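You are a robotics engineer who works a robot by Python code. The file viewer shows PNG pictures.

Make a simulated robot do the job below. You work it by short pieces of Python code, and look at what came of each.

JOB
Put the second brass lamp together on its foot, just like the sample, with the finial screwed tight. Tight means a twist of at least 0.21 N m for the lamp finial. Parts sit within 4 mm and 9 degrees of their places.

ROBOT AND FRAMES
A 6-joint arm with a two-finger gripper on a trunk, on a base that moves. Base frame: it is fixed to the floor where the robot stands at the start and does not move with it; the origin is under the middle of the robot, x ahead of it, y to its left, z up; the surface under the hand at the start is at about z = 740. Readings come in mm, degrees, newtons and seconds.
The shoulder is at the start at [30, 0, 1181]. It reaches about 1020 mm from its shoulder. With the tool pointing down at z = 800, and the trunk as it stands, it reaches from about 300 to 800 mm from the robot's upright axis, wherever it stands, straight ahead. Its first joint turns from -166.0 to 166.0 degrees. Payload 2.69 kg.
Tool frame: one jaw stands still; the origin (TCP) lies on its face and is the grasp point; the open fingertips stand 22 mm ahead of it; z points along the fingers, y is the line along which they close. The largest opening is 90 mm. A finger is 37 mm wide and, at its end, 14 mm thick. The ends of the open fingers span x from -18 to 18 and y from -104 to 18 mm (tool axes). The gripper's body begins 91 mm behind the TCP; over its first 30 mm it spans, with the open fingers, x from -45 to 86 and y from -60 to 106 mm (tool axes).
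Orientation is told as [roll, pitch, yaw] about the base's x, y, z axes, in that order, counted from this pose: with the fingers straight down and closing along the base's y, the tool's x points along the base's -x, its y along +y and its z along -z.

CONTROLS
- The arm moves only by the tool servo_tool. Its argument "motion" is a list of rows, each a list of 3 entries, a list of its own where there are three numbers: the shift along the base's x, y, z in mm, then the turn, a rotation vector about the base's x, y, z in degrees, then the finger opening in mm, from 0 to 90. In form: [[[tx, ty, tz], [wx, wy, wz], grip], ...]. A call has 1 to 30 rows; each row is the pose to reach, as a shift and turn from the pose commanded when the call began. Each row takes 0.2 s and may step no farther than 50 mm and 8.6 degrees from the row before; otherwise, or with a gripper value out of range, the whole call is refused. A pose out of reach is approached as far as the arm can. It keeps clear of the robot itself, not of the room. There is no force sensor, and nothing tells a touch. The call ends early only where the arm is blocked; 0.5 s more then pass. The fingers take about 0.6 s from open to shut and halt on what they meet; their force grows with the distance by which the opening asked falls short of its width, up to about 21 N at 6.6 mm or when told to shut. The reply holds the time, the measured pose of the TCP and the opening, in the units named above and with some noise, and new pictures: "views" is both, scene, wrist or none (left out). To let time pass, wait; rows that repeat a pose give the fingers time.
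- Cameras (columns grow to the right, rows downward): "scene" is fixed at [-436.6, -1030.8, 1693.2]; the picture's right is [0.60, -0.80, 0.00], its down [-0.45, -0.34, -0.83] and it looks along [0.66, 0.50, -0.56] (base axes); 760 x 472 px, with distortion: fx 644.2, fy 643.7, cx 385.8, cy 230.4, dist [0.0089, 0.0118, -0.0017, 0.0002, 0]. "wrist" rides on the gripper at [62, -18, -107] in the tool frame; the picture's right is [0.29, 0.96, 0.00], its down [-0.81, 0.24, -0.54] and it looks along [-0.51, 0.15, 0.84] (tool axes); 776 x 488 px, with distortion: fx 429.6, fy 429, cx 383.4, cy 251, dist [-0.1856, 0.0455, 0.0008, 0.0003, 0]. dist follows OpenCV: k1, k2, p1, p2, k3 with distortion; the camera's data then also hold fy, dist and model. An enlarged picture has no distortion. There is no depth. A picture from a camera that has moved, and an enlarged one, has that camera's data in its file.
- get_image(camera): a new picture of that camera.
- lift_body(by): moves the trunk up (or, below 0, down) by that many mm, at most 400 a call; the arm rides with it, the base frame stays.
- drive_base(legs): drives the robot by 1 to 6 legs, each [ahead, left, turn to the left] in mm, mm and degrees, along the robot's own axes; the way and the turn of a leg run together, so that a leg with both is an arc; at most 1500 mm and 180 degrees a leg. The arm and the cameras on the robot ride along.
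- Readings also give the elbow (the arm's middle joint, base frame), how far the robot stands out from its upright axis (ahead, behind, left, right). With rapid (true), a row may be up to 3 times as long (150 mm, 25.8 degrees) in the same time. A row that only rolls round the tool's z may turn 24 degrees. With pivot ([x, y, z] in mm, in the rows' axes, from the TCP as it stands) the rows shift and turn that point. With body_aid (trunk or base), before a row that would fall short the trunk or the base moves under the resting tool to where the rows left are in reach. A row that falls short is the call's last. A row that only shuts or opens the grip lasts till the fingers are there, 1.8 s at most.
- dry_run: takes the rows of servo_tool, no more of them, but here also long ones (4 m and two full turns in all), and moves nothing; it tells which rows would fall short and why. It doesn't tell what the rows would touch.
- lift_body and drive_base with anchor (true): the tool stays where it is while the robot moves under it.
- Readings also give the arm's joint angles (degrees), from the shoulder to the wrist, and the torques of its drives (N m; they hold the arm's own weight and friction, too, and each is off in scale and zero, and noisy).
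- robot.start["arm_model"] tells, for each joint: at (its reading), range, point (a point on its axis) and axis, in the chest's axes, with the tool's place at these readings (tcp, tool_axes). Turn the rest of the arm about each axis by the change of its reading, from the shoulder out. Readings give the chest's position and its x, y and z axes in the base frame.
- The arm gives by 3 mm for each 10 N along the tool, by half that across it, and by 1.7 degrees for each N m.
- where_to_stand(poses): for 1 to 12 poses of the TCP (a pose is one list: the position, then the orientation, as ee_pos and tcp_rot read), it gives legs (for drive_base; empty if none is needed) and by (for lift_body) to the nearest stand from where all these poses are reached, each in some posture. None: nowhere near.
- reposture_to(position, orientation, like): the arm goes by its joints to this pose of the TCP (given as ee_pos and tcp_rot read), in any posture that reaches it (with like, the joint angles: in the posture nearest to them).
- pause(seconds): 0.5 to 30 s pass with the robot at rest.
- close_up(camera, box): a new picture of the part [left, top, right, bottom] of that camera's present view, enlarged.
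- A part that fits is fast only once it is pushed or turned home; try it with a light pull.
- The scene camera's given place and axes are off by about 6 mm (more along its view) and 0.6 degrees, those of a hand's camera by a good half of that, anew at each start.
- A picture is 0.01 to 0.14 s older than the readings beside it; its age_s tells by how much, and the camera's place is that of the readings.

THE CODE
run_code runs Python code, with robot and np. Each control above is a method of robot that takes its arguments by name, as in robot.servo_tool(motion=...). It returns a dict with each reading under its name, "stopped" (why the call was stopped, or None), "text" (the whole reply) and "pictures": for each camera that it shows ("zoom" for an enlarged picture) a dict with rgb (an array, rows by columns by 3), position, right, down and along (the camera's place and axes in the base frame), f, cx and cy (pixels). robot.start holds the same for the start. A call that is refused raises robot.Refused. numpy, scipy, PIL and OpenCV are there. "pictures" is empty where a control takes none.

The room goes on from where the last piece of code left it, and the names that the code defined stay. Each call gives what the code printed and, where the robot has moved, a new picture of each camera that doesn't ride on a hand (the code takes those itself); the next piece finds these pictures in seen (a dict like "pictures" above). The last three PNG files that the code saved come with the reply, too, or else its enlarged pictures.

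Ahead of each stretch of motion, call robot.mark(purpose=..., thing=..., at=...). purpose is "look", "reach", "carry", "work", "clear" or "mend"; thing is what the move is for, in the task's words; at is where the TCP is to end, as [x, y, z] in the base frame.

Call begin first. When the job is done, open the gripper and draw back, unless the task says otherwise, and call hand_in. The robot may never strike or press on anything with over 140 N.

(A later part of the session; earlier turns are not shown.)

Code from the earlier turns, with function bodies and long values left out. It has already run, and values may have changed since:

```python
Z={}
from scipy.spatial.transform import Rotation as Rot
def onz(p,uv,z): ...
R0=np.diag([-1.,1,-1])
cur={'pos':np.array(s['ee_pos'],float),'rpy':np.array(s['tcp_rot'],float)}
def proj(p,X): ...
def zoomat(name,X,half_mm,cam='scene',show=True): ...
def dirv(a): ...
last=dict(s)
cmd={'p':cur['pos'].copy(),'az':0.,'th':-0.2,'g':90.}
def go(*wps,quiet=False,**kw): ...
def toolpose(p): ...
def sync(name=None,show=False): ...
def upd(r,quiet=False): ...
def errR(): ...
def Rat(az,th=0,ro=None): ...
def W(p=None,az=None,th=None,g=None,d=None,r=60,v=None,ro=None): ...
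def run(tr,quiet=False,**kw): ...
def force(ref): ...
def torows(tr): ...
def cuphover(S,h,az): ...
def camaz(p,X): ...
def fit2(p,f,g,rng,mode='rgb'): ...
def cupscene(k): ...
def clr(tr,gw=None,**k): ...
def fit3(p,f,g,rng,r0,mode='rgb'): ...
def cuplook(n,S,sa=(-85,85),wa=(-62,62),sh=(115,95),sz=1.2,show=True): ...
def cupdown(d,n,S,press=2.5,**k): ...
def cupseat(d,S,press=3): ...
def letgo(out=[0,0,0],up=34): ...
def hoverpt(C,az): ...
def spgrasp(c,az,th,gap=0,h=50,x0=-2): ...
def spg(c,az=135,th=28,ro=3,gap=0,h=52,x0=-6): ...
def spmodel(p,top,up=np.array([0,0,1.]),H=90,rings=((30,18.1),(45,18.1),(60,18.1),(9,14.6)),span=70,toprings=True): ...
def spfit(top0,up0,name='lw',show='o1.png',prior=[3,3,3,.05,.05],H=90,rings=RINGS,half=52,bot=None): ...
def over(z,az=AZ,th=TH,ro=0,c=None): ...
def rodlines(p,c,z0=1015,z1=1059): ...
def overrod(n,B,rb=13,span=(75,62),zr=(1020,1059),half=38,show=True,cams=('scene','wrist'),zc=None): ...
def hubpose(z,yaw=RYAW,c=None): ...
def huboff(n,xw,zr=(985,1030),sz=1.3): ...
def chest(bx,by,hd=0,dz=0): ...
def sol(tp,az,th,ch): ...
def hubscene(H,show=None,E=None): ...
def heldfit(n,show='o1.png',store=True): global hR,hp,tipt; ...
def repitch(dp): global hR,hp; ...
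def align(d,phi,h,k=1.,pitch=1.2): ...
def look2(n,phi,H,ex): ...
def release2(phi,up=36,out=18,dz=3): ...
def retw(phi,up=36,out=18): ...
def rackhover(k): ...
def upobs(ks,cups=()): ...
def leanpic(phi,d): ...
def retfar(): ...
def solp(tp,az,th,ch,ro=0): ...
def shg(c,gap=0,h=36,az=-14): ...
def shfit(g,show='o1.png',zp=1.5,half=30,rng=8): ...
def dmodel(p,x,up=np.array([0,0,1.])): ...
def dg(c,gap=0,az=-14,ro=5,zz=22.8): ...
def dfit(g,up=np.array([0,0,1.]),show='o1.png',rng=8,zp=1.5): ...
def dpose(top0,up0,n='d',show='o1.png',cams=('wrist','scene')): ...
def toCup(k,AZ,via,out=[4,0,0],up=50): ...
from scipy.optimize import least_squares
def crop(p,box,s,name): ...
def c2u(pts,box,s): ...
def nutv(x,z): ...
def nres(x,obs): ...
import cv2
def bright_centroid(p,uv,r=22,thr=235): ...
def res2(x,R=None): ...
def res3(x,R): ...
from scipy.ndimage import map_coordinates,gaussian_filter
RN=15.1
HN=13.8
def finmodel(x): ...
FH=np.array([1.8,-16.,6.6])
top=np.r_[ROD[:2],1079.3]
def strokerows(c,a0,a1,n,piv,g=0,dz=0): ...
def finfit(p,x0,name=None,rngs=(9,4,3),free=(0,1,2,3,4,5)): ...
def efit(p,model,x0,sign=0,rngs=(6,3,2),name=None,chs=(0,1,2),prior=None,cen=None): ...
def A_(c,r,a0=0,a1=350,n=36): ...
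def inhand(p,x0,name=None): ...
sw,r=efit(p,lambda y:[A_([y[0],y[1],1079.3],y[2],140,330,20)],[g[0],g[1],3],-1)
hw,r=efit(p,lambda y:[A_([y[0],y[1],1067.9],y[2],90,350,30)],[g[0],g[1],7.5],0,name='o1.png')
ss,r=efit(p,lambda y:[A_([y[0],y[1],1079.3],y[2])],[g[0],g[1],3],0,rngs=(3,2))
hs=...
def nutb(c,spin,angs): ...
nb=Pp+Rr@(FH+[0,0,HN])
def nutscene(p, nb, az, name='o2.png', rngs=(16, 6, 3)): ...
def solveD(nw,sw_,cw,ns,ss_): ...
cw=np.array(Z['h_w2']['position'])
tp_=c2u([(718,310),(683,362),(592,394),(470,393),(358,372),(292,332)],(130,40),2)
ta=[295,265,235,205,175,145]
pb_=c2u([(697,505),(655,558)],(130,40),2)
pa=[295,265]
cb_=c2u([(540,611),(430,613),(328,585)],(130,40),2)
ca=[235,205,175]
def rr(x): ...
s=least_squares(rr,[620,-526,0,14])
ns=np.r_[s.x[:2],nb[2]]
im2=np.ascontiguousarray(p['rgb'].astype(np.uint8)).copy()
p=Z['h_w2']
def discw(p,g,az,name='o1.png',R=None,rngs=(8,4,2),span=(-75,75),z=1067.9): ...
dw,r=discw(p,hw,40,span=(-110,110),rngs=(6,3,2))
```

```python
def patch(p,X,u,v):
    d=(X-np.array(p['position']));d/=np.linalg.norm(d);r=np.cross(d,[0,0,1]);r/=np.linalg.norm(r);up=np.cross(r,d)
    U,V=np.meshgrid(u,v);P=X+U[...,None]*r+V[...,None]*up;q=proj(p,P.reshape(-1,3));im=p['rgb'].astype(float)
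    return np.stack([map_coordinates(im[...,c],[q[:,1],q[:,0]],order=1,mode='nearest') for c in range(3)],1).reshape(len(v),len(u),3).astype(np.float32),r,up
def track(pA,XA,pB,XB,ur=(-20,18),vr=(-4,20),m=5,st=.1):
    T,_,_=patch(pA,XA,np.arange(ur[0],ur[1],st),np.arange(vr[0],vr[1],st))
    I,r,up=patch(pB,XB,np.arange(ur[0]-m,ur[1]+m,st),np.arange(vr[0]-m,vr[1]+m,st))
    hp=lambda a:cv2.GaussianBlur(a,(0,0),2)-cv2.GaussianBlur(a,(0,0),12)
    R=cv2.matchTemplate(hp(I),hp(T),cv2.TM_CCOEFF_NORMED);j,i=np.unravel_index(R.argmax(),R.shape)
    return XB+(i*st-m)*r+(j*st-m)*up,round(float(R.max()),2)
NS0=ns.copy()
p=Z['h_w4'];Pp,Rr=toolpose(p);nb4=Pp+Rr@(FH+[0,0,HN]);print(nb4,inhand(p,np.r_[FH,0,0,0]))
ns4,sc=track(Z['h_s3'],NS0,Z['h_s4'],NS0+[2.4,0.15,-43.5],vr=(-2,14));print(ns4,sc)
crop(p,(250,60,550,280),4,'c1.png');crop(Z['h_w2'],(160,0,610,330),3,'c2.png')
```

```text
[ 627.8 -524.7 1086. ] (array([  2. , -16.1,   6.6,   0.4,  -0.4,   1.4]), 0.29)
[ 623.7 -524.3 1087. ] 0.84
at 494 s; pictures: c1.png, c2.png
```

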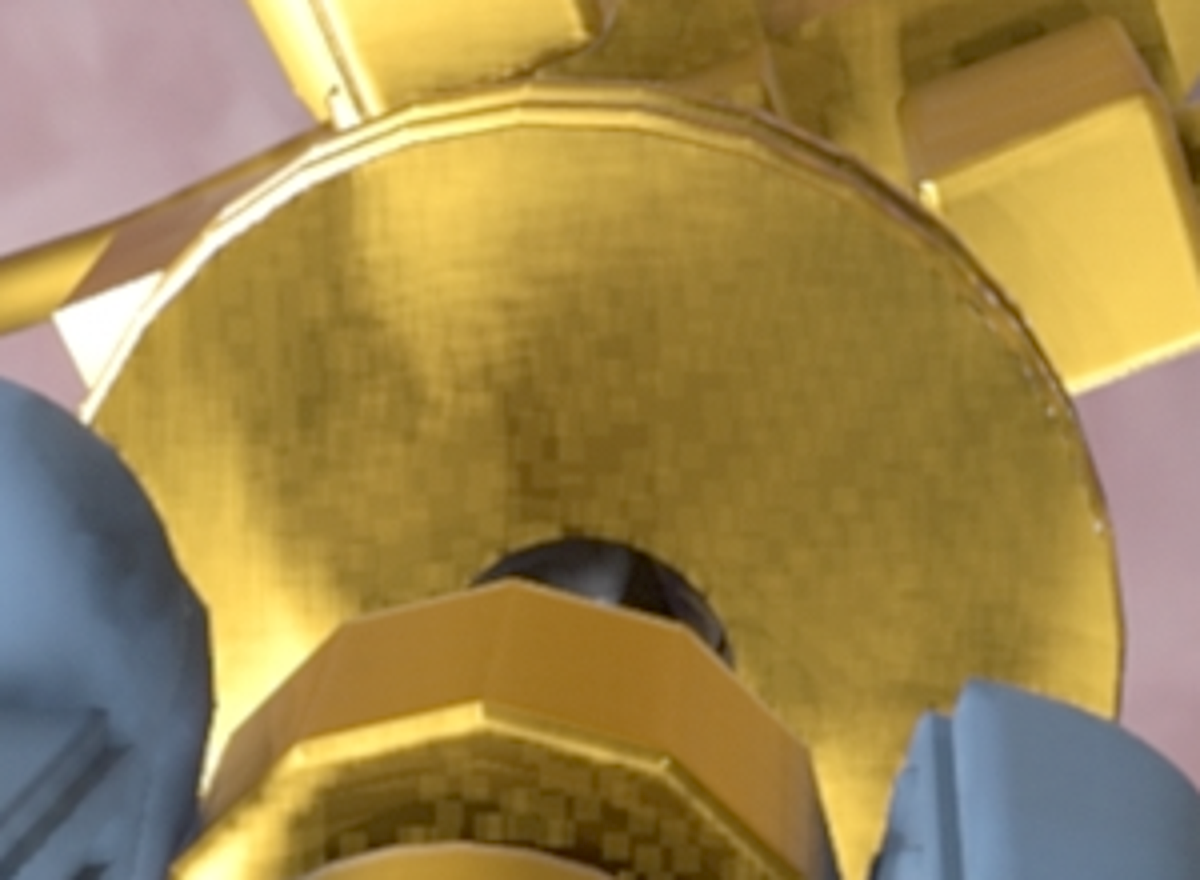

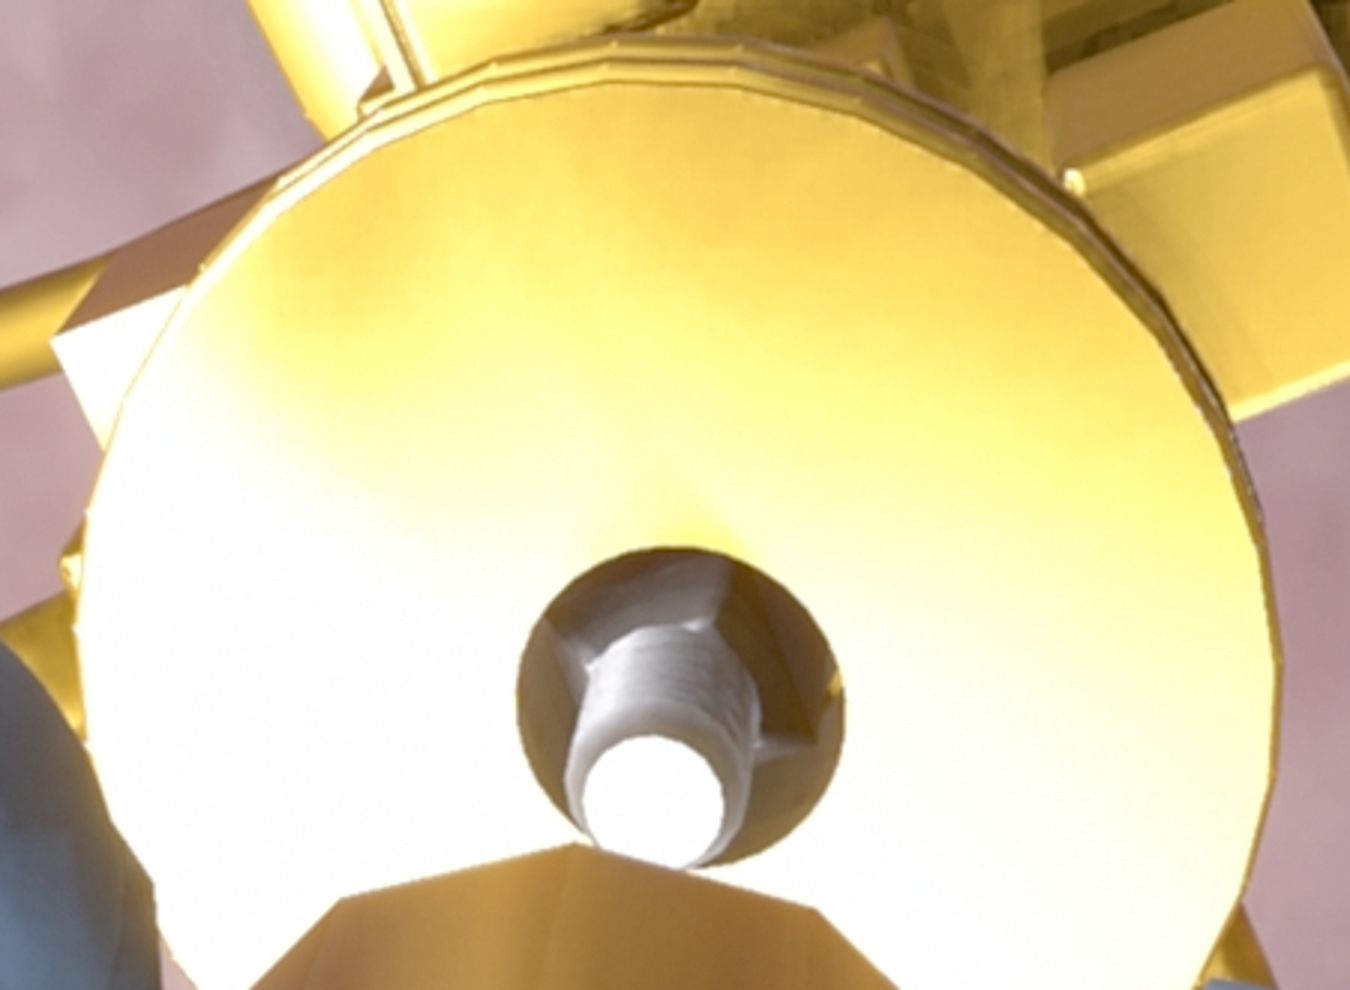

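```python
p=Z['h_w4'];cw=np.array(p['position'])
pts=c2u([(470,583),(520,550),(575,536),(640,552),(700,597),(735,660)],(250,60),4);P=np.array([onz(p,q,1067.9) for q in pts])
s=least_squares(lambda y:np.linalg.norm(P[:,:2]-y,axis=1)-7.5,[626,-525]);print('hole',s.x,np.round(s.fun,2))
pts=c2u([(95,425),(220,250),(405,147),(520,124),(630,131),(745,158),(850,205),(1112,535),(1126,640),(1118,715)],(250,60),4);P=np.array([onz(p,q,1067.9) for q in pts])
s2=least_squares(lambda y:np.linalg.norm(P[:,:2]-y[:2],axis=1)-y[2],[626,-525,27]);print('rim',s2.x,np.round(s2.fun,2))
a=np.radians(40+180)
h4,r=efit(p,lambda y:[A_([y[0],y[1],1067.9],7.5,175,245,14)],s.x,+1,rngs=(3,2),cen=np.r_[s.x,1067.9],name='o1.png');print(h4,r)
for h in (s.x,s2.x[:2],h4):
    D=solveD(nb4,np.r_[h,1067.9],cw,ns4,np.r_[hs[:2],1067.9]);print('nut-hole',D,'nut-stud',D[0]+[-.35,.1,-12.2])
```

```text
hole [ 624.7 -526.5] [ 0.1 -0.   0.1 -0.1 -0.1  0.1]
rim [ 624.3 -526.4   26.7] [-0.1  0.   0.1  0.1 -0.1 -0.1 -0.1  0.1  0.1 -0.1]
[ 624.7 -526.6] 0.12
nut-hole (array([ 3.1,  1.8, 18.1]), array([ 3.1,  1.7, 18.1])) nut-stud [2.8 1.9 5.9]
nut-hole (array([ 3.6,  1.7, 17.8]), array([ 3.5,  1.9, 17.8])) nut-stud [3.2 1.8 5.6]
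nut-hole (array([ 3.1,  1.9, 18. ]), array([ 3.2,  1.8, 18. ])) nut-stud [2.8 2.  5.8]
at 494 s; pictures: o1.png
```

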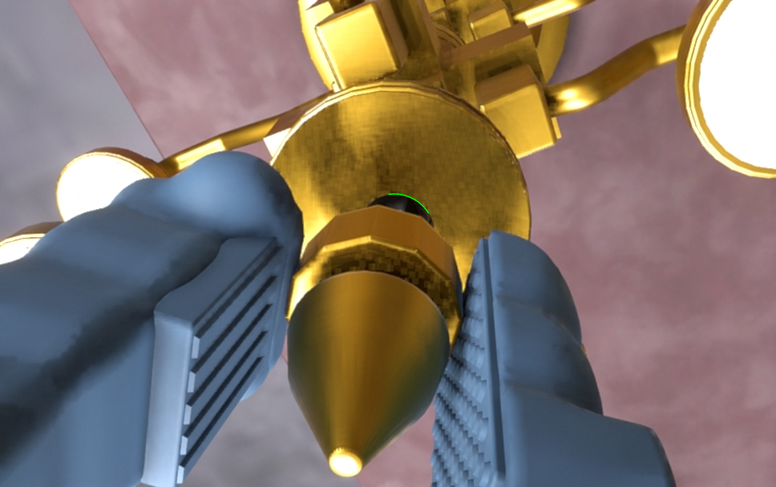

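```python
def finlook(n,guess,az=40):
    global NSG
    sync();zoomat(n+'w',top+[0,0,0],42,'wrist',show=False);zoomat(n+'s',top+[0,0,5],24)
    p=Z[n+'w'];Pp,Rr=toolpose(p);cw=np.array(p['position'])
    ih,r=inhand(p,np.r_[FH,0,0,0]);nb=Pp+Rr@(FH+[0,0,HN]);print('in hand',ih,r)
    ns,sc=track(Z['h_s4'],ns4,Z[n+'s'],ns4+guess,vr=(-2,14))
    g=nb[:2]-(np.array([3.1,1.8])+guess[:2])
    best=None
    for dx in (-1.5,0,1.5):
        for dy in (-1.5,0,1.5):
            y,r=efit(p,lambda y:[A_([y[0],y[1],1067.9],26.7,az+180-52,az+180+5,24),A_([y[0],y[1],1067.9],26.9,az+180-98,az+180-74,10)] if False else [A_([y[0],y[1],1067.9],7.5,az+150,az+195,12)],g+[dx,dy],+1,rngs=(8,3,2),cen=np.r_[g,1067.9])
            if best is None or r<best[1]: best=(y,r)
    D=solveD(nb,np.r_[best[0],1067.9],cw,ns,np.r_[hs[:2],1067.9]);print('track',sc,'hole',best,'nut-hole',D)
    im2=np.ascontiguousarray(p['rgb'].astype(np.uint8)).copy()
    for R in (7.5,26.7): cv2.polylines(im2,[np.round(proj(p,A_(np.r_[best[0],1067.9],R,az+80,az+280))*16).astype(np.int32)],False,(0,255,0),1,cv2.LINE_AA,4)
    crop(dict(rgb=im2),(250,60,550,280),3,'c1.png')
    return (D[0]+D[1])/2+[-.35,.1,-12.2-2.2]
P4=cur['pos'].copy()
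go(W(d=[-1.9,-1.1,-1.5]),v=3);sync()
d=finlook('k1',cur['pos']-P4);print('bottom-stud',d)
```

```text
t 494.4 pos [ 616.3 -512.3 1106.4] err [ 0.1 -1.6  5. ] [0.33, 0.02, 0.01] g 28.4 q [28.7, 43.1, 0.0, 69.3, 0.4, 67.5, -68.9] tq [-0.67, -29.84, 0.99, -8.94, -0.14, -0.06, 0.14] 
in hand [  2.  -16.    6.6   0.3  -0.4   0.4] 0.23
track 0.92 hole (array([ 623.7, -527.3]), 0.36) nut-hole (array([ 2. ,  2.2, 16.4]), array([ 2.3,  1.4, 16.3]))
bottom-stud [1.8 1.9 1.9]
at 494 s; pictures: scene, k1s.png, c1.png
```

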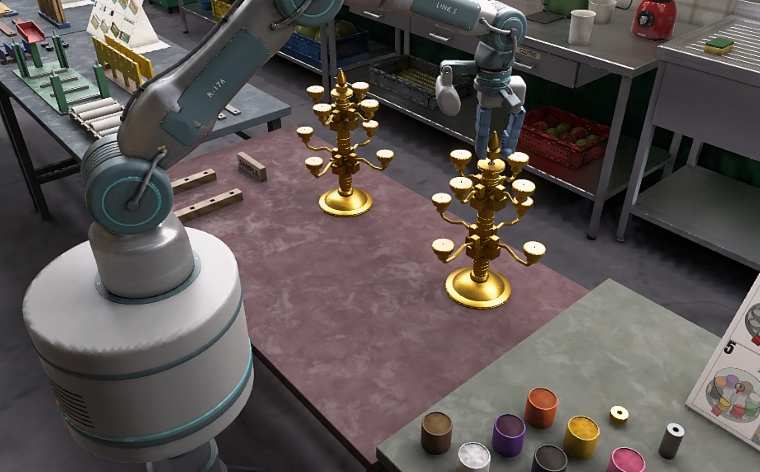

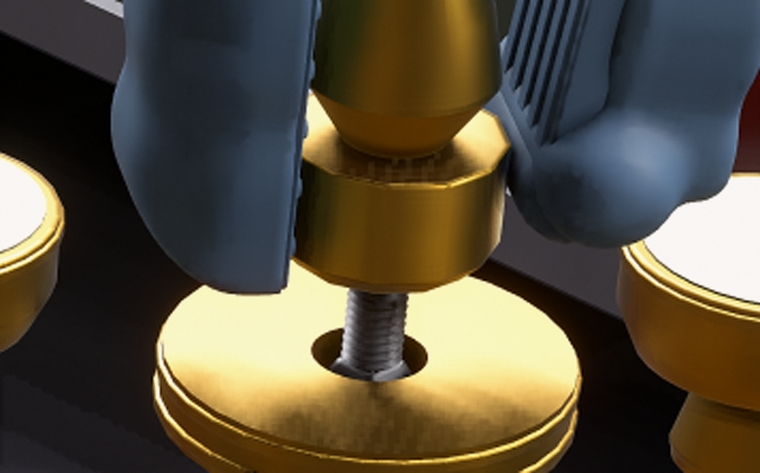

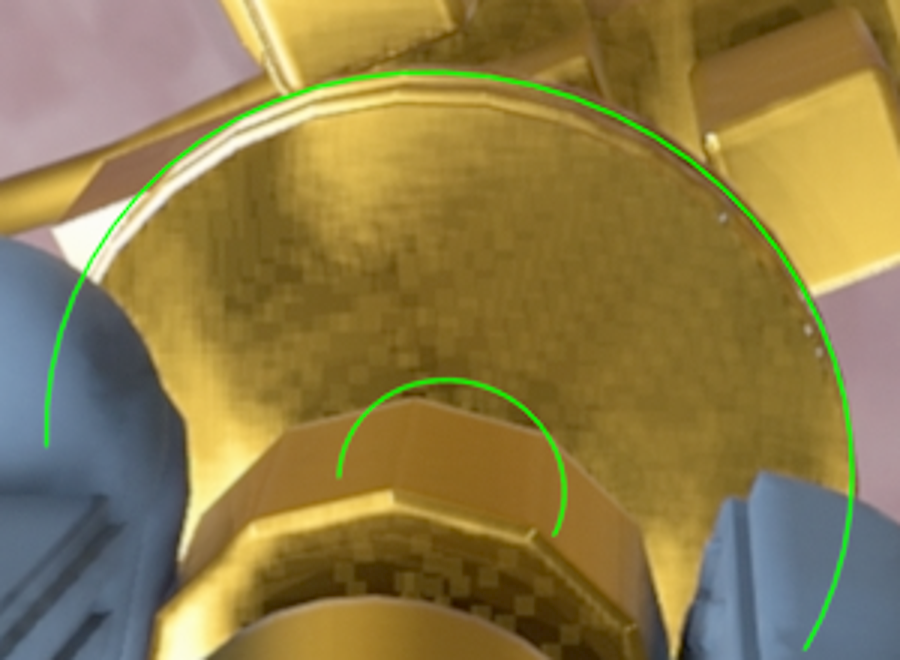

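```python
def rimtrack(p,g,ref=None,cref=None,az=40,azref=40,m=5):
    ref=Z['h_w4'] if ref is None else ref;cref=np.array([624.7,-526.55]) if cref is None else cref
    rs=np.arange(24.5,28.6,.15);an=np.radians(np.linspace(-88,55,70));Rr_,An=np.meshgrid(rs,an)
    def samp(im,p,c,a):
        P=np.c_[(c[0]+Rr_*np.cos(An+np.radians(a+180))).ravel(),(c[1]+Rr_*np.sin(An+np.radians(a+180))).ravel(),np.full(Rr_.size,1067.9)];q=proj(p,P)
        v=np.stack([map_coordinates(im[...,k],[q[:,1],q[:,0]],order=1) for k in range(3)],1).reshape(len(an),len(rs),3);v=np.diff(v,axis=1);return (v/np.linalg.norm(v)).ravel()
    G=lambda p:gaussian_filter(p['rgb'].astype(float),(.7,.7,0))
    T=samp(G(ref),ref,cref,azref);im=G(p);c=np.array(g[:2],float)
    for st,n in ((.4,int(m/.4)),(.1,4)):
        C=[c+[i*st,j*st] for i in range(-n,n+1) for j in range(-n,n+1)];sc=[T@samp(im,p,k,az) for k in C];c=C[int(np.argmax(sc))]
    return c,round(float(max(sc)),2)
def finlook(n,guess,az=40,new=True):
    if new: sync();zoomat(n+'w',top+[0,0,0],42,'wrist',show=False);zoomat(n+'s',top+[0,0,5],24)
    p=Z[n+'w'];Pp,Rr=toolpose(p);cw=np.array(p['position'])
    ih,r=inhand(p,np.r_[FH,0,0,0]);nb=Pp+Rr@(FH+[0,0,HN]);print('in hand',ih,r)
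    ns,sc=track(Z['h_s4'],ns4,Z[n+'s'],ns4+guess,vr=(-2,14))
    c,s2=rimtrack(p,nb[:2]-(np.array([3.1,1.8])+guess[:2]),az=az)
    D=solveD(nb,np.r_[c,1067.9],cw,ns,np.r_[hs[:2],1067.9]);print('track',sc,s2,'nut-hole',D)
    im2=np.ascontiguousarray(p['rgb'].astype(np.uint8)).copy()
    cv2.polylines(im2,[np.round(proj(p,A_(np.r_[c+[-.4,.15],1067.9],26.7,az+80,az+280))*16).astype(np.int32)],False,(0,255,0),1,cv2.LINE_AA,4)
    crop(dict(rgb=im2),(250,60,550,280),3,'c1.png')
    return (D[0]+D[1])/2+[-.35,.1,-12.2-2.2]
d=finlook('k1',cur['pos']-P4,new=False);print('bottom-stud',d)
```

```text
in hand [  2.  -16.    6.6   0.3  -0.4   0.4] 0.23
track 0.92 0.86 nut-hole (array([ 0.6,  0.4, 17.2]), array([ 0.6,  0.5, 17.2]))
bottom-stud [0.3 0.6 2.8]
at 494 s; pictures: c1.png
```

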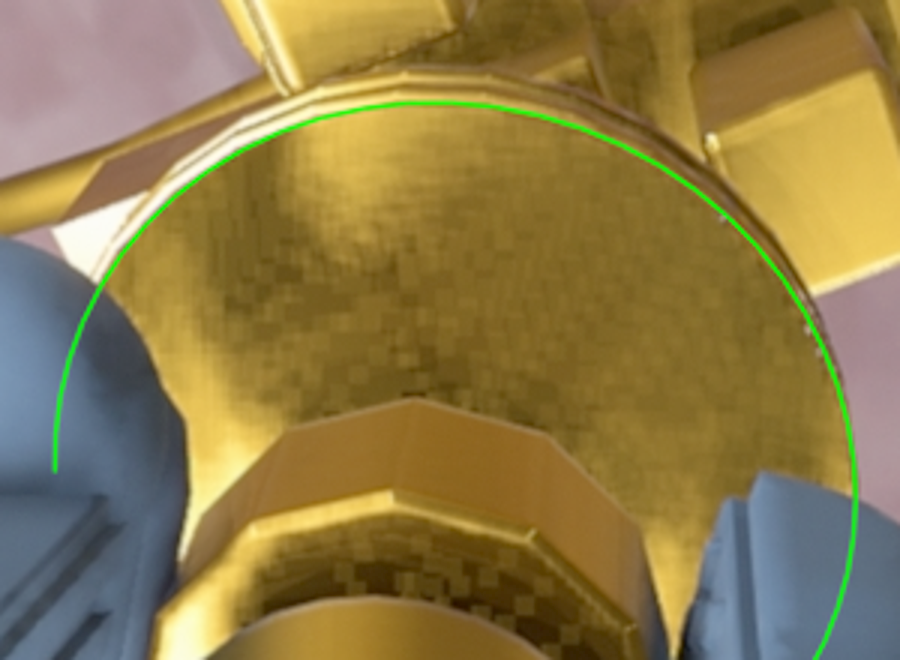

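```python
ref=np.mean([last['joint torques'][1],-29.37]);P5=cur['pos'].copy()
go(W(d=[-.2,-.4,-2],r=1),W(d=[0,0,-4.5]),v=3);print('force',force(ref))
d=finlook('k2',np.array([-2.7,-1.6,-6]));print('bottom-stud',d)
```

```text
t 495.4 pos [ 614.9 -513.  1099.1] err [-1.2 -1.9  4.2] [0.4, 0.06, 0.07] g 28.4 q [28.8, 43.3, 0.0, 69.9, 0.4, 66.7, -69.1] tq [1.23, -30.27, 0.99, -8.71, -0.62, -0.1, 0.08] 
force -1.003019919634977
in hand [  2.  -16.    6.6   0.3  -0.3   0.3] 0.19
track 0.79 0.82 nut-hole (array([ 0.4, -0.1, 10.6]), array([ 0.4, -0.1, 10.6]))
bottom-stud [ 0.1  0.  -3.8]
at 495 s; pictures: scene, k2s.png, c1.png
```

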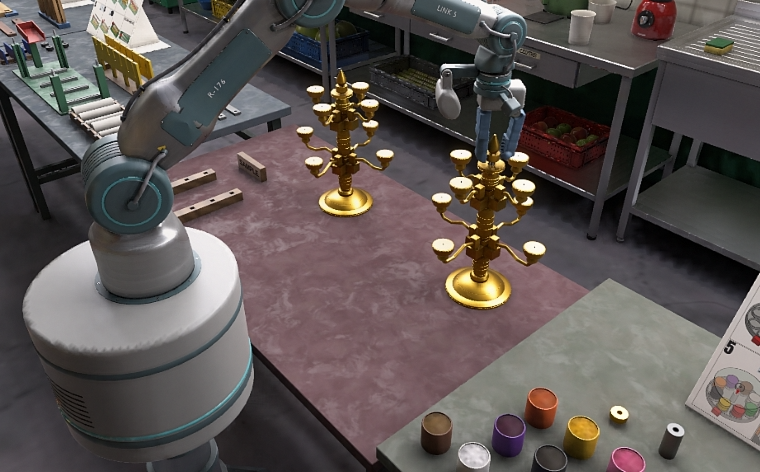

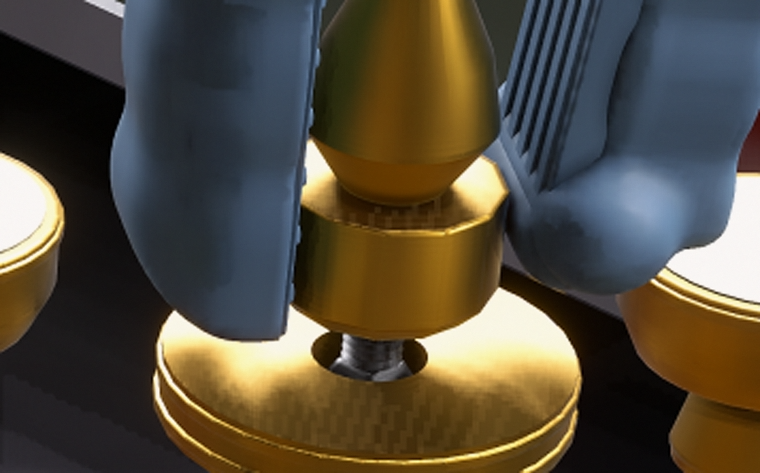

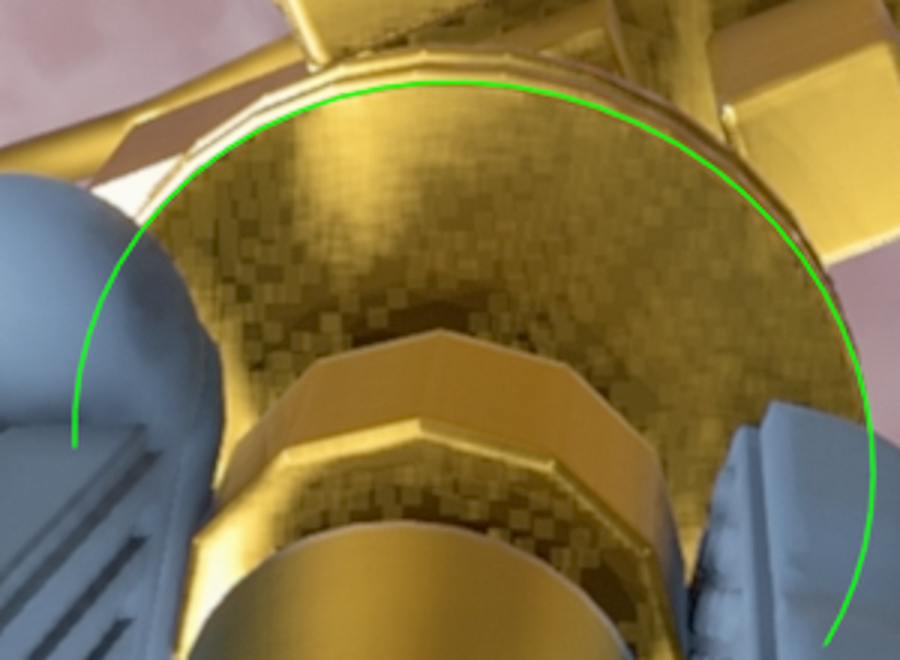

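```python
ref=-30.0
go(W(d=[.2,.35,-4]),v=3);print('force',force(ref))
d=finlook('k3',np.array([-2.7,-1.9,-10]));print('bottom-stud',d)
```

```text
t 496.1 pos [ 615.8 -513.  1096.4] err [-0.4 -2.3  5.5] [0.32, 0.04, 0.06] g 28.4 q [28.8, 43.5, 0.0, 70.1, 0.3, 66.3, -69.0] tq [0.93, -29.82, 0.93, -8.49, -0.05, 0.05, 0.14] 
force 0.2711607409614297
in hand [  1.9 -16.    6.6   0.4  -0.3   0.2] 0.22
track 0.64 0.82 nut-hole (array([0.9, 0.5, 7.1]), array([0.9, 0.4, 7.1]))
bottom-stud [ 0.5  0.5 -7.3]
at 496 s; pictures: scene, k3s.png, c1.png
```

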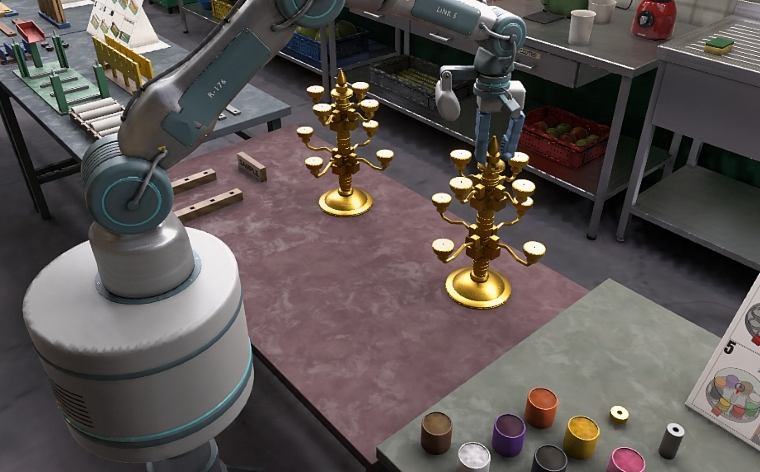

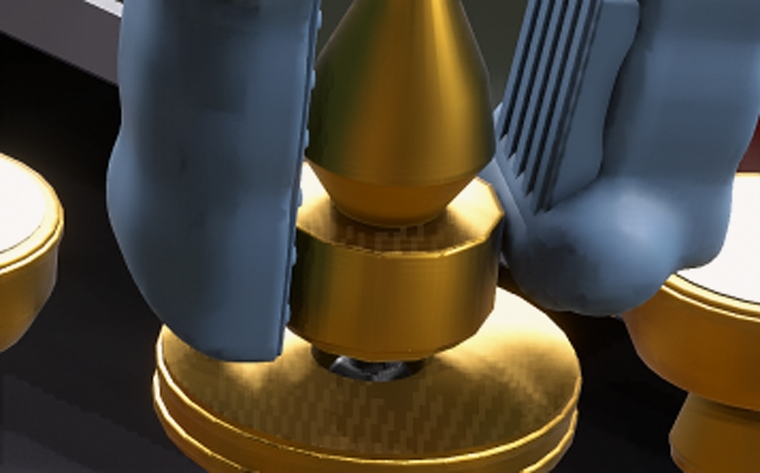

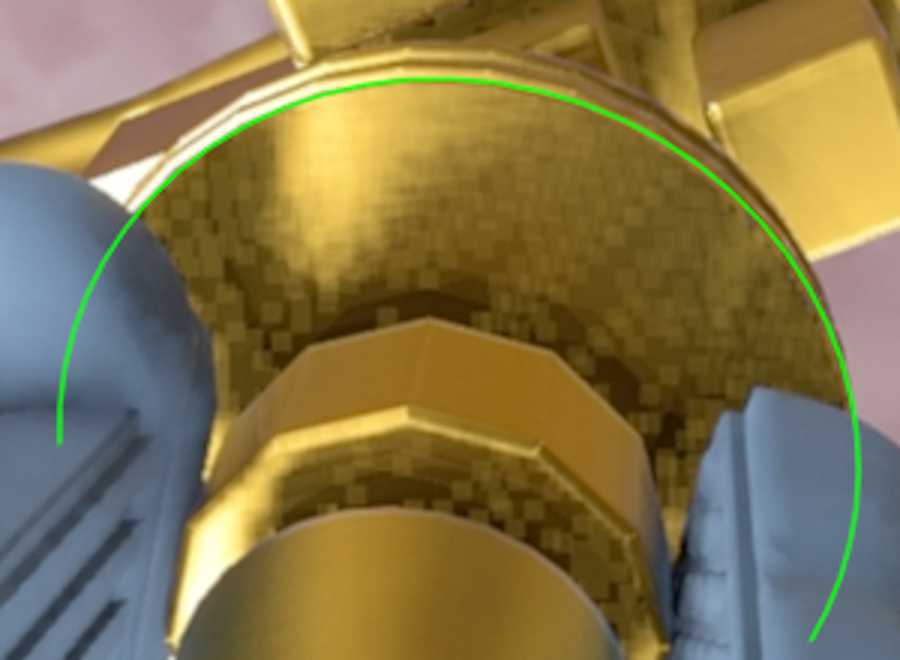

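```python
go(W(d=[-.1,-.15,-3]),v=3);print('force',force(ref))
d=finlook('k4',np.array([-2.4,-1.6,-12]));print('bottom-stud',d)
```

```text
t 496.5 pos [ 615.7 -513.  1096.4] err [-0.4 -2.2  8.5] [0.31, 0.02, 0.07] g 28.4 q [28.8, 43.5, 0.0, 70.1, 0.3, 66.3, -69.0] tq [1.7, -26.12, 0.96, -7.14, -0.56, 0.46, 0.05] 
force 5.843829109781754
in hand [  1.9 -16.    6.6   0.4  -0.3   0.2] 0.18
track 0.65 0.83 nut-hole (array([0.9, 0.4, 7.2]), array([0.9, 0.3, 7.1]))
bottom-stud [ 0.5  0.5 -7.2]
at 497 s; pictures: scene, k4s.png, c1.png
```

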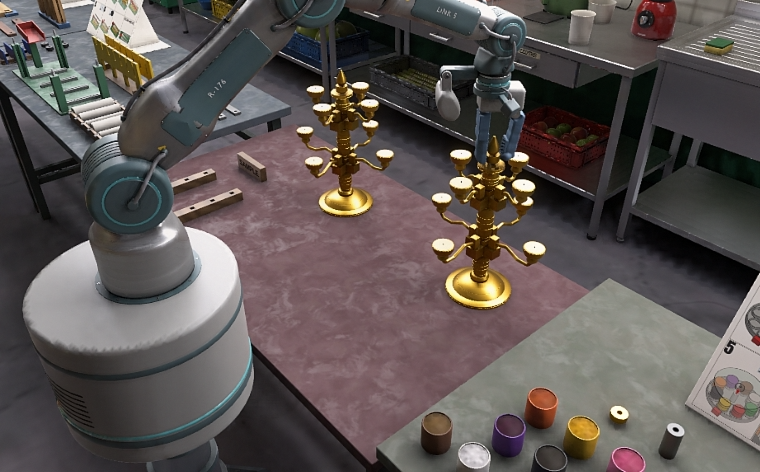

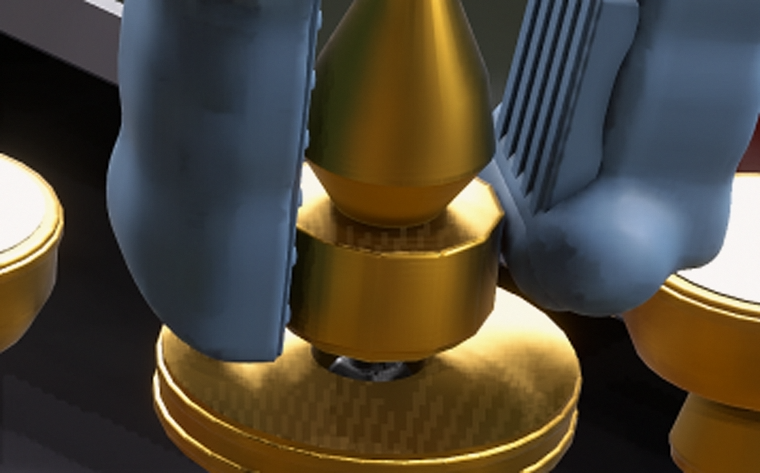

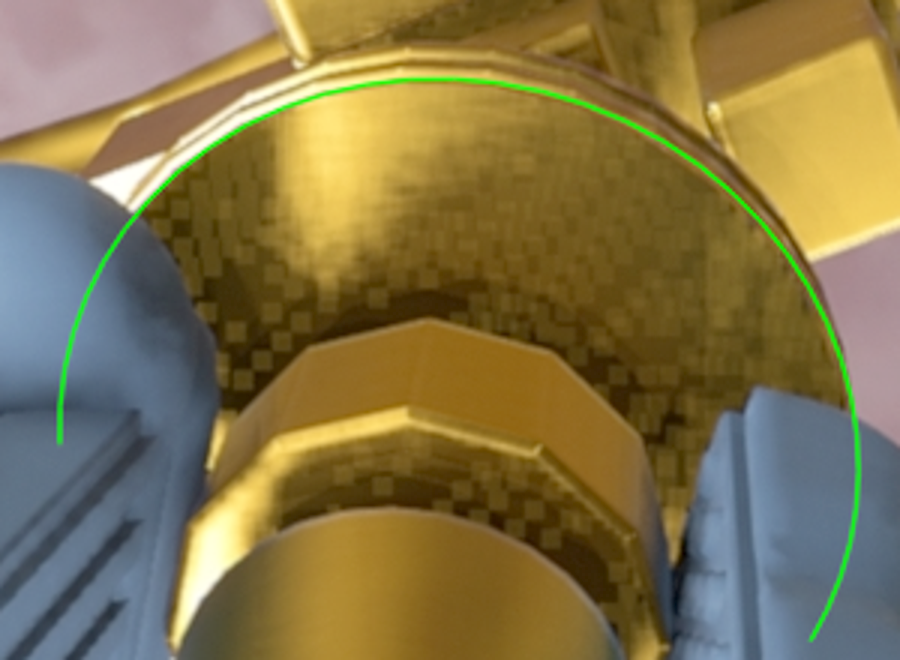

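```python
PIV=np.array([1.7,-14.6,0.])
def centre(): return cmd['p']+Rat(cmd['az'],0,0)@PIV
UR=dirv(-28.3);UT=dirv(61.7);LOG=[]
def loads():
    t=last['joint torques'];return dict(Ft1=round(-t[0]/.69,1),Ft5=round((t[4]+.1)/.23,1),Fr=round(-(t[5]+.05)/.25,1),Fz=round(force(-29.8),1),T7=t[6])
def turn(a1,dc=(0,0,0),step=8.,g=None,ease=True):
    c0=centre();a0=cmd['az'];n=int(np.ceil(abs(a1-a0)/step))+(1 if ease else 0)
    w=np.ones(n)
    if ease and n>2: w[0]=w[-1]=.5
    T=np.cumsum(w)/w.sum()
    tr=np.array([np.r_[c0+np.array(dc)*t-Rat(a0+(a1-a0)*t,0,0)@PIV,a0+(a1-a0)*t,0,cmd['g'] if g is None else g,0] for t in T])
    return tr
def logit():
    sync();R=Rot.from_euler('xyz',cur['rpy'],degrees=True).as_matrix()@R0.T
    e=dict(az=cmd['az'],c=centre(),pos=cur['pos'].copy(),R=R,m=cur['pos']+R@PIV,L=loads(),q=np.array(last['joint angles']),tq=np.array(last['joint torques']));LOG.append(e)
    print('az',round(e['az'],1),'centre cmd',e['c'],'meas',e['m'],'errR',errR(),e['L'])
logit()
full=turn(-192,step=24);print(robot.dry_run(motion=torows(full))['text'])
robot.mark(purpose='work',thing='finial',at=(centre()-Rat(-192,0,0)@PIV).tolist())
run(turn(-16,dc=(.6,.3,0)));logit()
zoomat('t1s',top+[0,0,5],24);zoomat('t1w',top+[0,0,0],42,'wrist')
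```

```text
az 40.0 centre cmd [ 624.2 -523.2 1087.9] meas [ 623.8 -525.3 1096.3] errR [0.3 0.  0.1] {'Ft1': -2.5, 'Ft5': -2.0, 'Fr': -2.0, 'Fz': np.float64(5.5), 'T7': 0.05}
every row is in reach
t 498.5 pos [ 629.1 -510.6 1095.5] err [-1.4 -1.3  7.6] [0.13, -0.13, -0.12] g 28.4 q [28.1, 45.3, 0.0, 66.8, 0.3, 67.5, -12.1] tq [2.66, -25.35, 1.05, -7.86, -0.97, -1.04, 0.13] 
az -16.0 centre cmd [ 624.8 -522.9 1087.9] meas [ 623.4 -524.2 1095.5] errR [ 0.1 -0.1 -0.1] {'Ft1': -3.9, 'Ft5': -3.8, 'Fr': 4.0, 'Fz': np.float64(6.6), 'T7': 0.13}
at 499 s; pictures: scene, t1s.png, t1w.png
```

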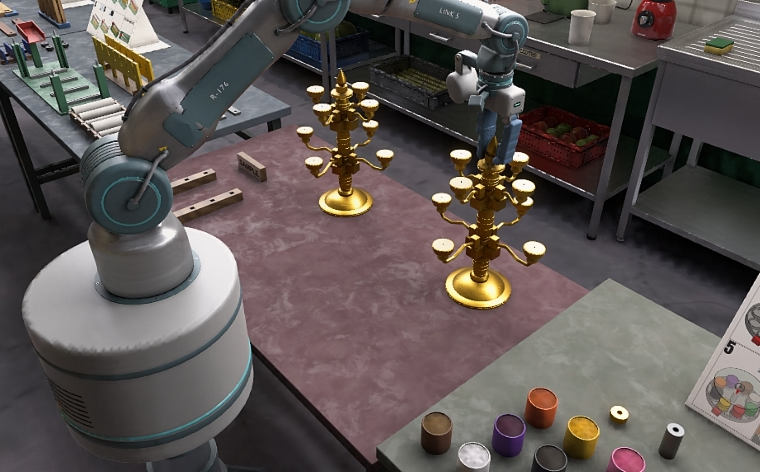

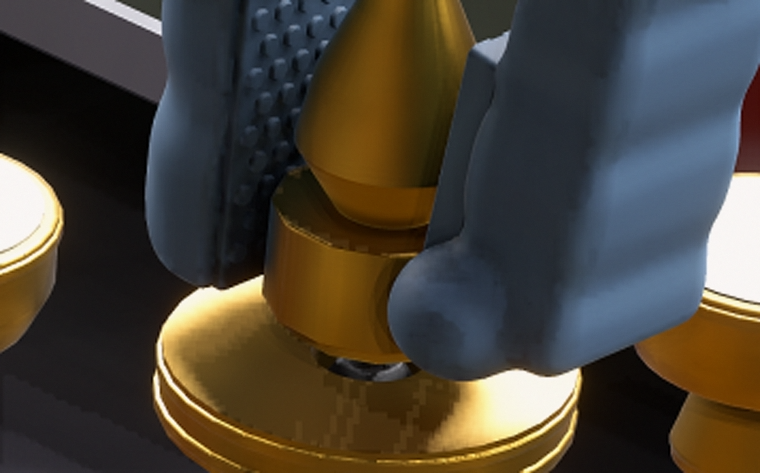

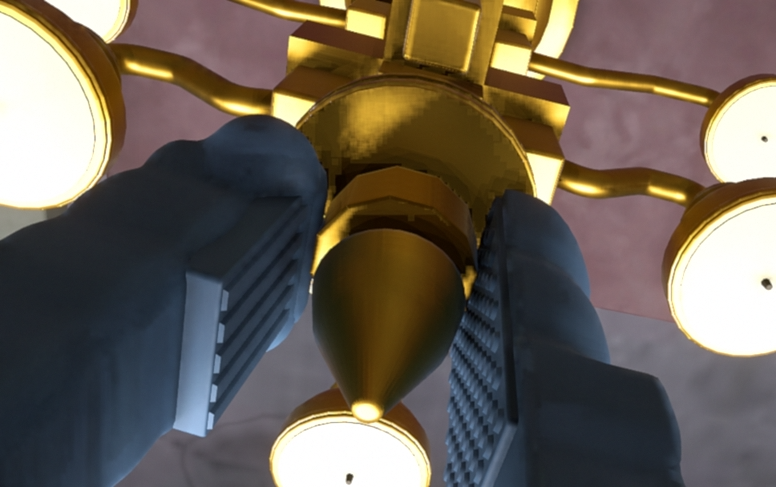

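```python
PIV=np.array([0.6,-14.5,0.]);CC=np.array([625.6,-522.0])
c=centre()
run(turn(-104,dc=np.r_[CC-c[:2],0.]));logit()
zoomat('t2s',top+[0,0,5],24);zoomat('t2w',top+[0,0,0],42,'wrist')
```

```text
t 501.3 pos [ 637.8 -528.1 1095.9] err [-1.7 -2.   8. ] [-0.43, -0.1, 0.05] g 28.4 q [28.9, 47.8, 0.0, 62.2, -0.4, 69.5, 75.2] tq [-0.58, -28.33, 1.06, -7.2, 0.38, 0.48, 0.15] 
az -104.0 centre cmd [ 625.6 -522.  1087.9] meas [ 623.9 -524.1 1095.8] errR [-0.4 -0.1  0.1] {'Ft1': 0.8, 'Ft5': 2.1, 'Fr': -2.1, 'Fz': np.float64(2.1), 'T7': 0.15}
at 501 s; pictures: scene, t2s.png, t2w.png
```

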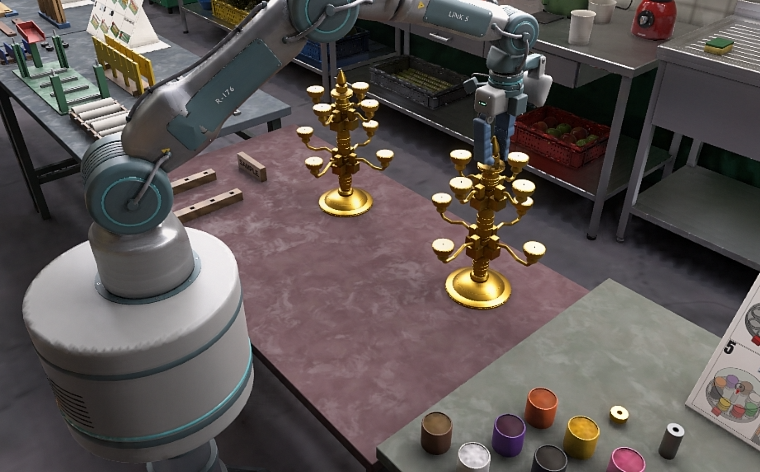

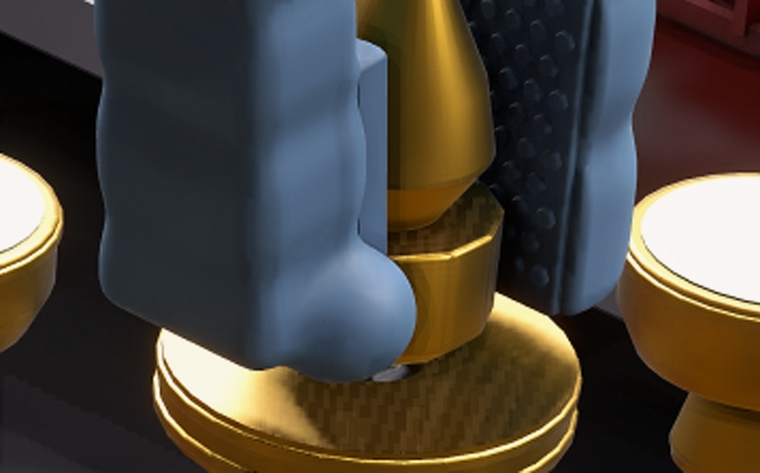

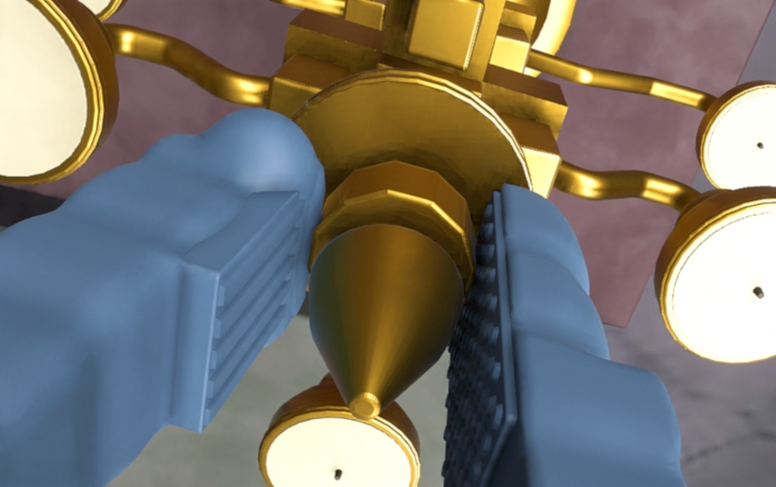

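```python
run(turn(-194,dc=[0,-.2,-.2]));logit()
zoomat('t3s',top+[0,0,5],24);zoomat('t3w',top+[0,0,0],42,'wrist')
print(inhand(Z['t3w'],np.r_[FH,0,0,0]))
```

```text
t 504.2 pos [ 620.1 -536.6 1094.9] err [-1.5 -0.5  7.2] [0.02, 0.5, 0.29] g 28.4 q [30.3, 46.7, 0.0, 64.4, -0.2, 69.3, 163.5] tq [-0.94, -26.33, 0.79, -7.84, 0.06, -1.47, 0.28] 
az -194.0 centre cmd [ 625.6 -522.2 1087.7] meas [ 624.1 -522.6 1094.8] errR [0.  0.5 0.3] {'Ft1': 1.4, 'Ft5': 0.7, 'Fr': 5.7, 'Fz': np.float64(5.1), 'T7': 0.28}
(array([  1.8, -16.1,   6.6,   0.1,   0.3,  -0.3]), 0.19)
at 504 s; pictures: scene, t3s.png, t3w.png
```

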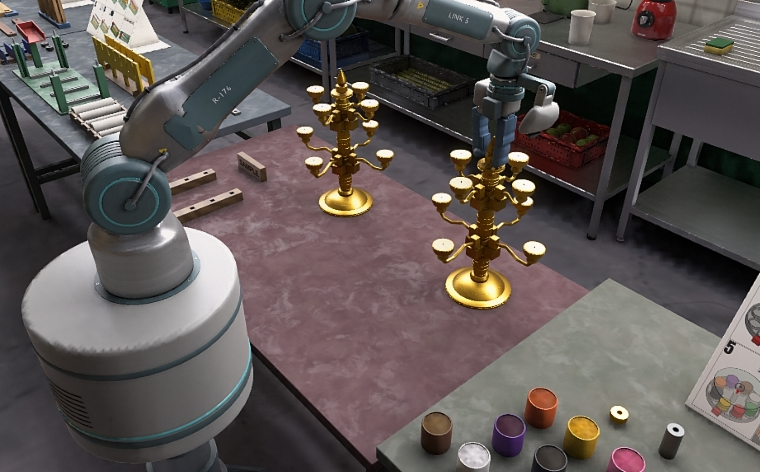

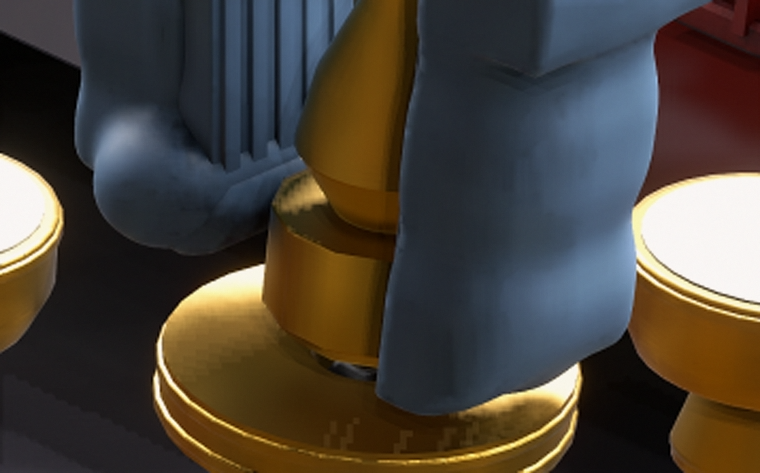

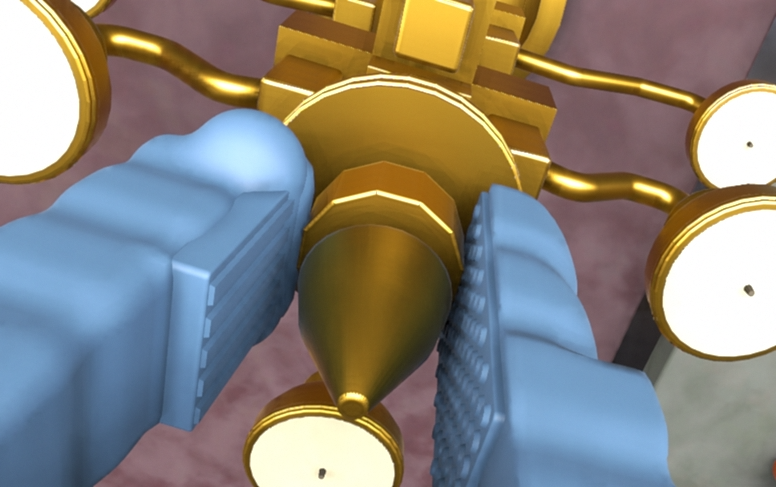

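```python
CC=np.array([625.3,-522.1]);GAP=4.0
def pivrun(piv,keys,quiet=False):
    """keys: list of (centre xyz, az, g) for the tool point piv"""
    R=Rat(cmd['az'],0,0);c0=cmd['p']+R@piv
    rows=[[(np.array(c)-c0).tolist(),[0,0,float(a-cmd['az'])],float(g)] for c,a,g in keys]
    r=robot.servo_tool(motion=rows,pivot=(R@piv).tolist());c,a,g=keys[-1]
    cmd.update(p=np.array(c)-Rat(a,0,0)@piv,az=a,g=g);upd(r,quiet)
    if r['stopped']: print(r['text']);raise RuntimeError('stopped')
    return r
def ramp(a0,a1,step):
    n=int(np.ceil(abs(a1-a0)/step+1.3));w=np.ones(n);w[0]=w[-1]=.3;w[1]=w[-2]=.75
    while abs(a1-a0)*w.max()/w.sum()>step: w=np.insert(w,2,1)
    return a0+(a1-a0)*np.cumsum(w)/w.sum()
def regripkeys(a1,z,z0=None,step=18):
    a0=cmd['az'];P2=PIV+[0,-GAP,0];c=np.r_[CC,z];on=lambda a,f=1,zz=z:np.r_[CC,zz]+Rat(a,0,0)@np.array([0,-GAP*f,0])
    K=[]
    if z0 is not None: K+=[(on(a0,1,z0),a0,0),(on(a0,1,z0),a0,40)]
    else: K+=[(cmd['p']+Rat(a0,0,0)@P2,a0,40)]
    K+=[(c,a0,40)]+[(c,a,40) for a in ramp(a0,a1,step)]+[(on(a1,.75),a1,35)]
    return P2,K
P2,K=regripkeys(136,1091.6,1090.8);print(len(K))
tr=np.array([np.r_[c-Rat(a,0,0)@P2,a,0,g,0] for c,a,g in K]);print(robot.dry_run(motion=torows(tr))['text']);clr(tr[3:])
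robot.mark(purpose='reach',thing='finial',at=(np.r_[CC,1095.5]-Rat(136,0,0)@PIV).tolist())
try:
    pivrun(P2,K);logit()
    zoomat('r1s',top+[0,0,5],24);zoomat('r1w',top+[0,0,0],42,'wrist');print(inhand(Z['r1w'],np.r_[FH+[0,-1,1],0,0,0],'o1.png'))
except robot.Refused as e: print('refused',e)
```

```text
25
every row is in reach
rows 22 err 0.0 min [  27.3   43.7    0.    59.1   -0.1   65.4 -166.3] max [ 30.4  49.9   0.   70.9  -0.1  70.9 158.5] step [ 0.5  0.9  0.   1.8  0.   0.8 17.8]
clearances under 40 mm: {('rod', 'fingers'): (-6, 0), ('hubU', 'fingers'): (40, 21), ('up', 'fingers'): (19, 20), ('disc', 'fingers'): (-1, 21), ('short', 'fingers'): (0, 21)}
refused row 5 steps farther than a row can; nothing moved
at 504 s; pictures: scene
```

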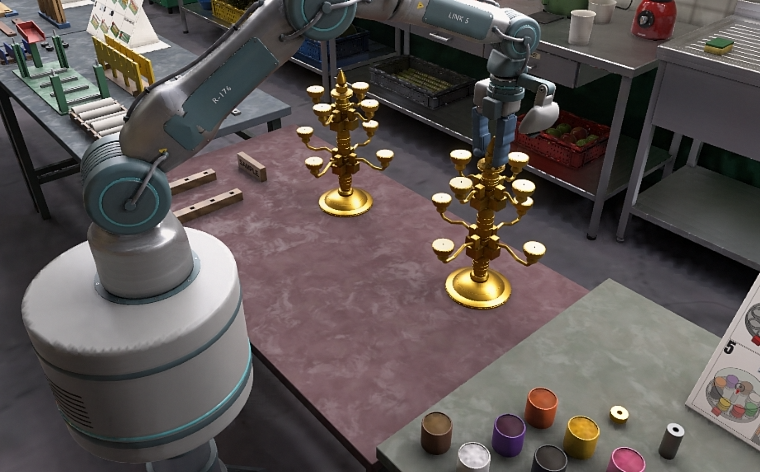

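```python
def pivrun2(piv,K):
    n=int(np.ceil(len(K)/30));i=0
    for part in np.array_split(np.arange(len(K)),n): r=pivrun(piv,[K[j] for j in part],quiet=part[-1]!=len(K)-1)
    return r
P2,K=regripkeys(136,1091.6,1090.8,step=8.55);print(len(K))
pivrun2(P2,K);logit()
zoomat('r1s',top+[0,0,5],24);zoomat('r1w',top+[0,0,0],42,'wrist');print(inhand(Z['r1w'],np.r_[FH+[0,-1,1],0,0,0],'o1.png'))
```

```text
45
t 514.2 pos [ 613.  -533.2 1096.7] err [-1.1 -0.3  5.1] [0.16, 0.45, -0.05] g 34.4 q [30.4, 44.9, 0.0, 67.3, -0.1, 68.0, -166.4] tq [0.33, -28.89, 0.97, -8.57, -0.02, -0.1, 0.1] 
az 136 centre cmd [ 624.6 -522.8 1091.6] meas [ 623.6 -523.2 1096.7] errR [ 0.2  0.5 -0.1] {'Ft1': -0.5, 'Ft5': 0.3, 'Fr': 0.2, 'Fz': np.float64(1.4), 'T7': 0.1}
(array([  2. , -17.5,   7.6,   1.1,   1. ,   0.3]), 0.24)
at 514 s; pictures: scene, r1s.png, r1w.png, o1.png
```

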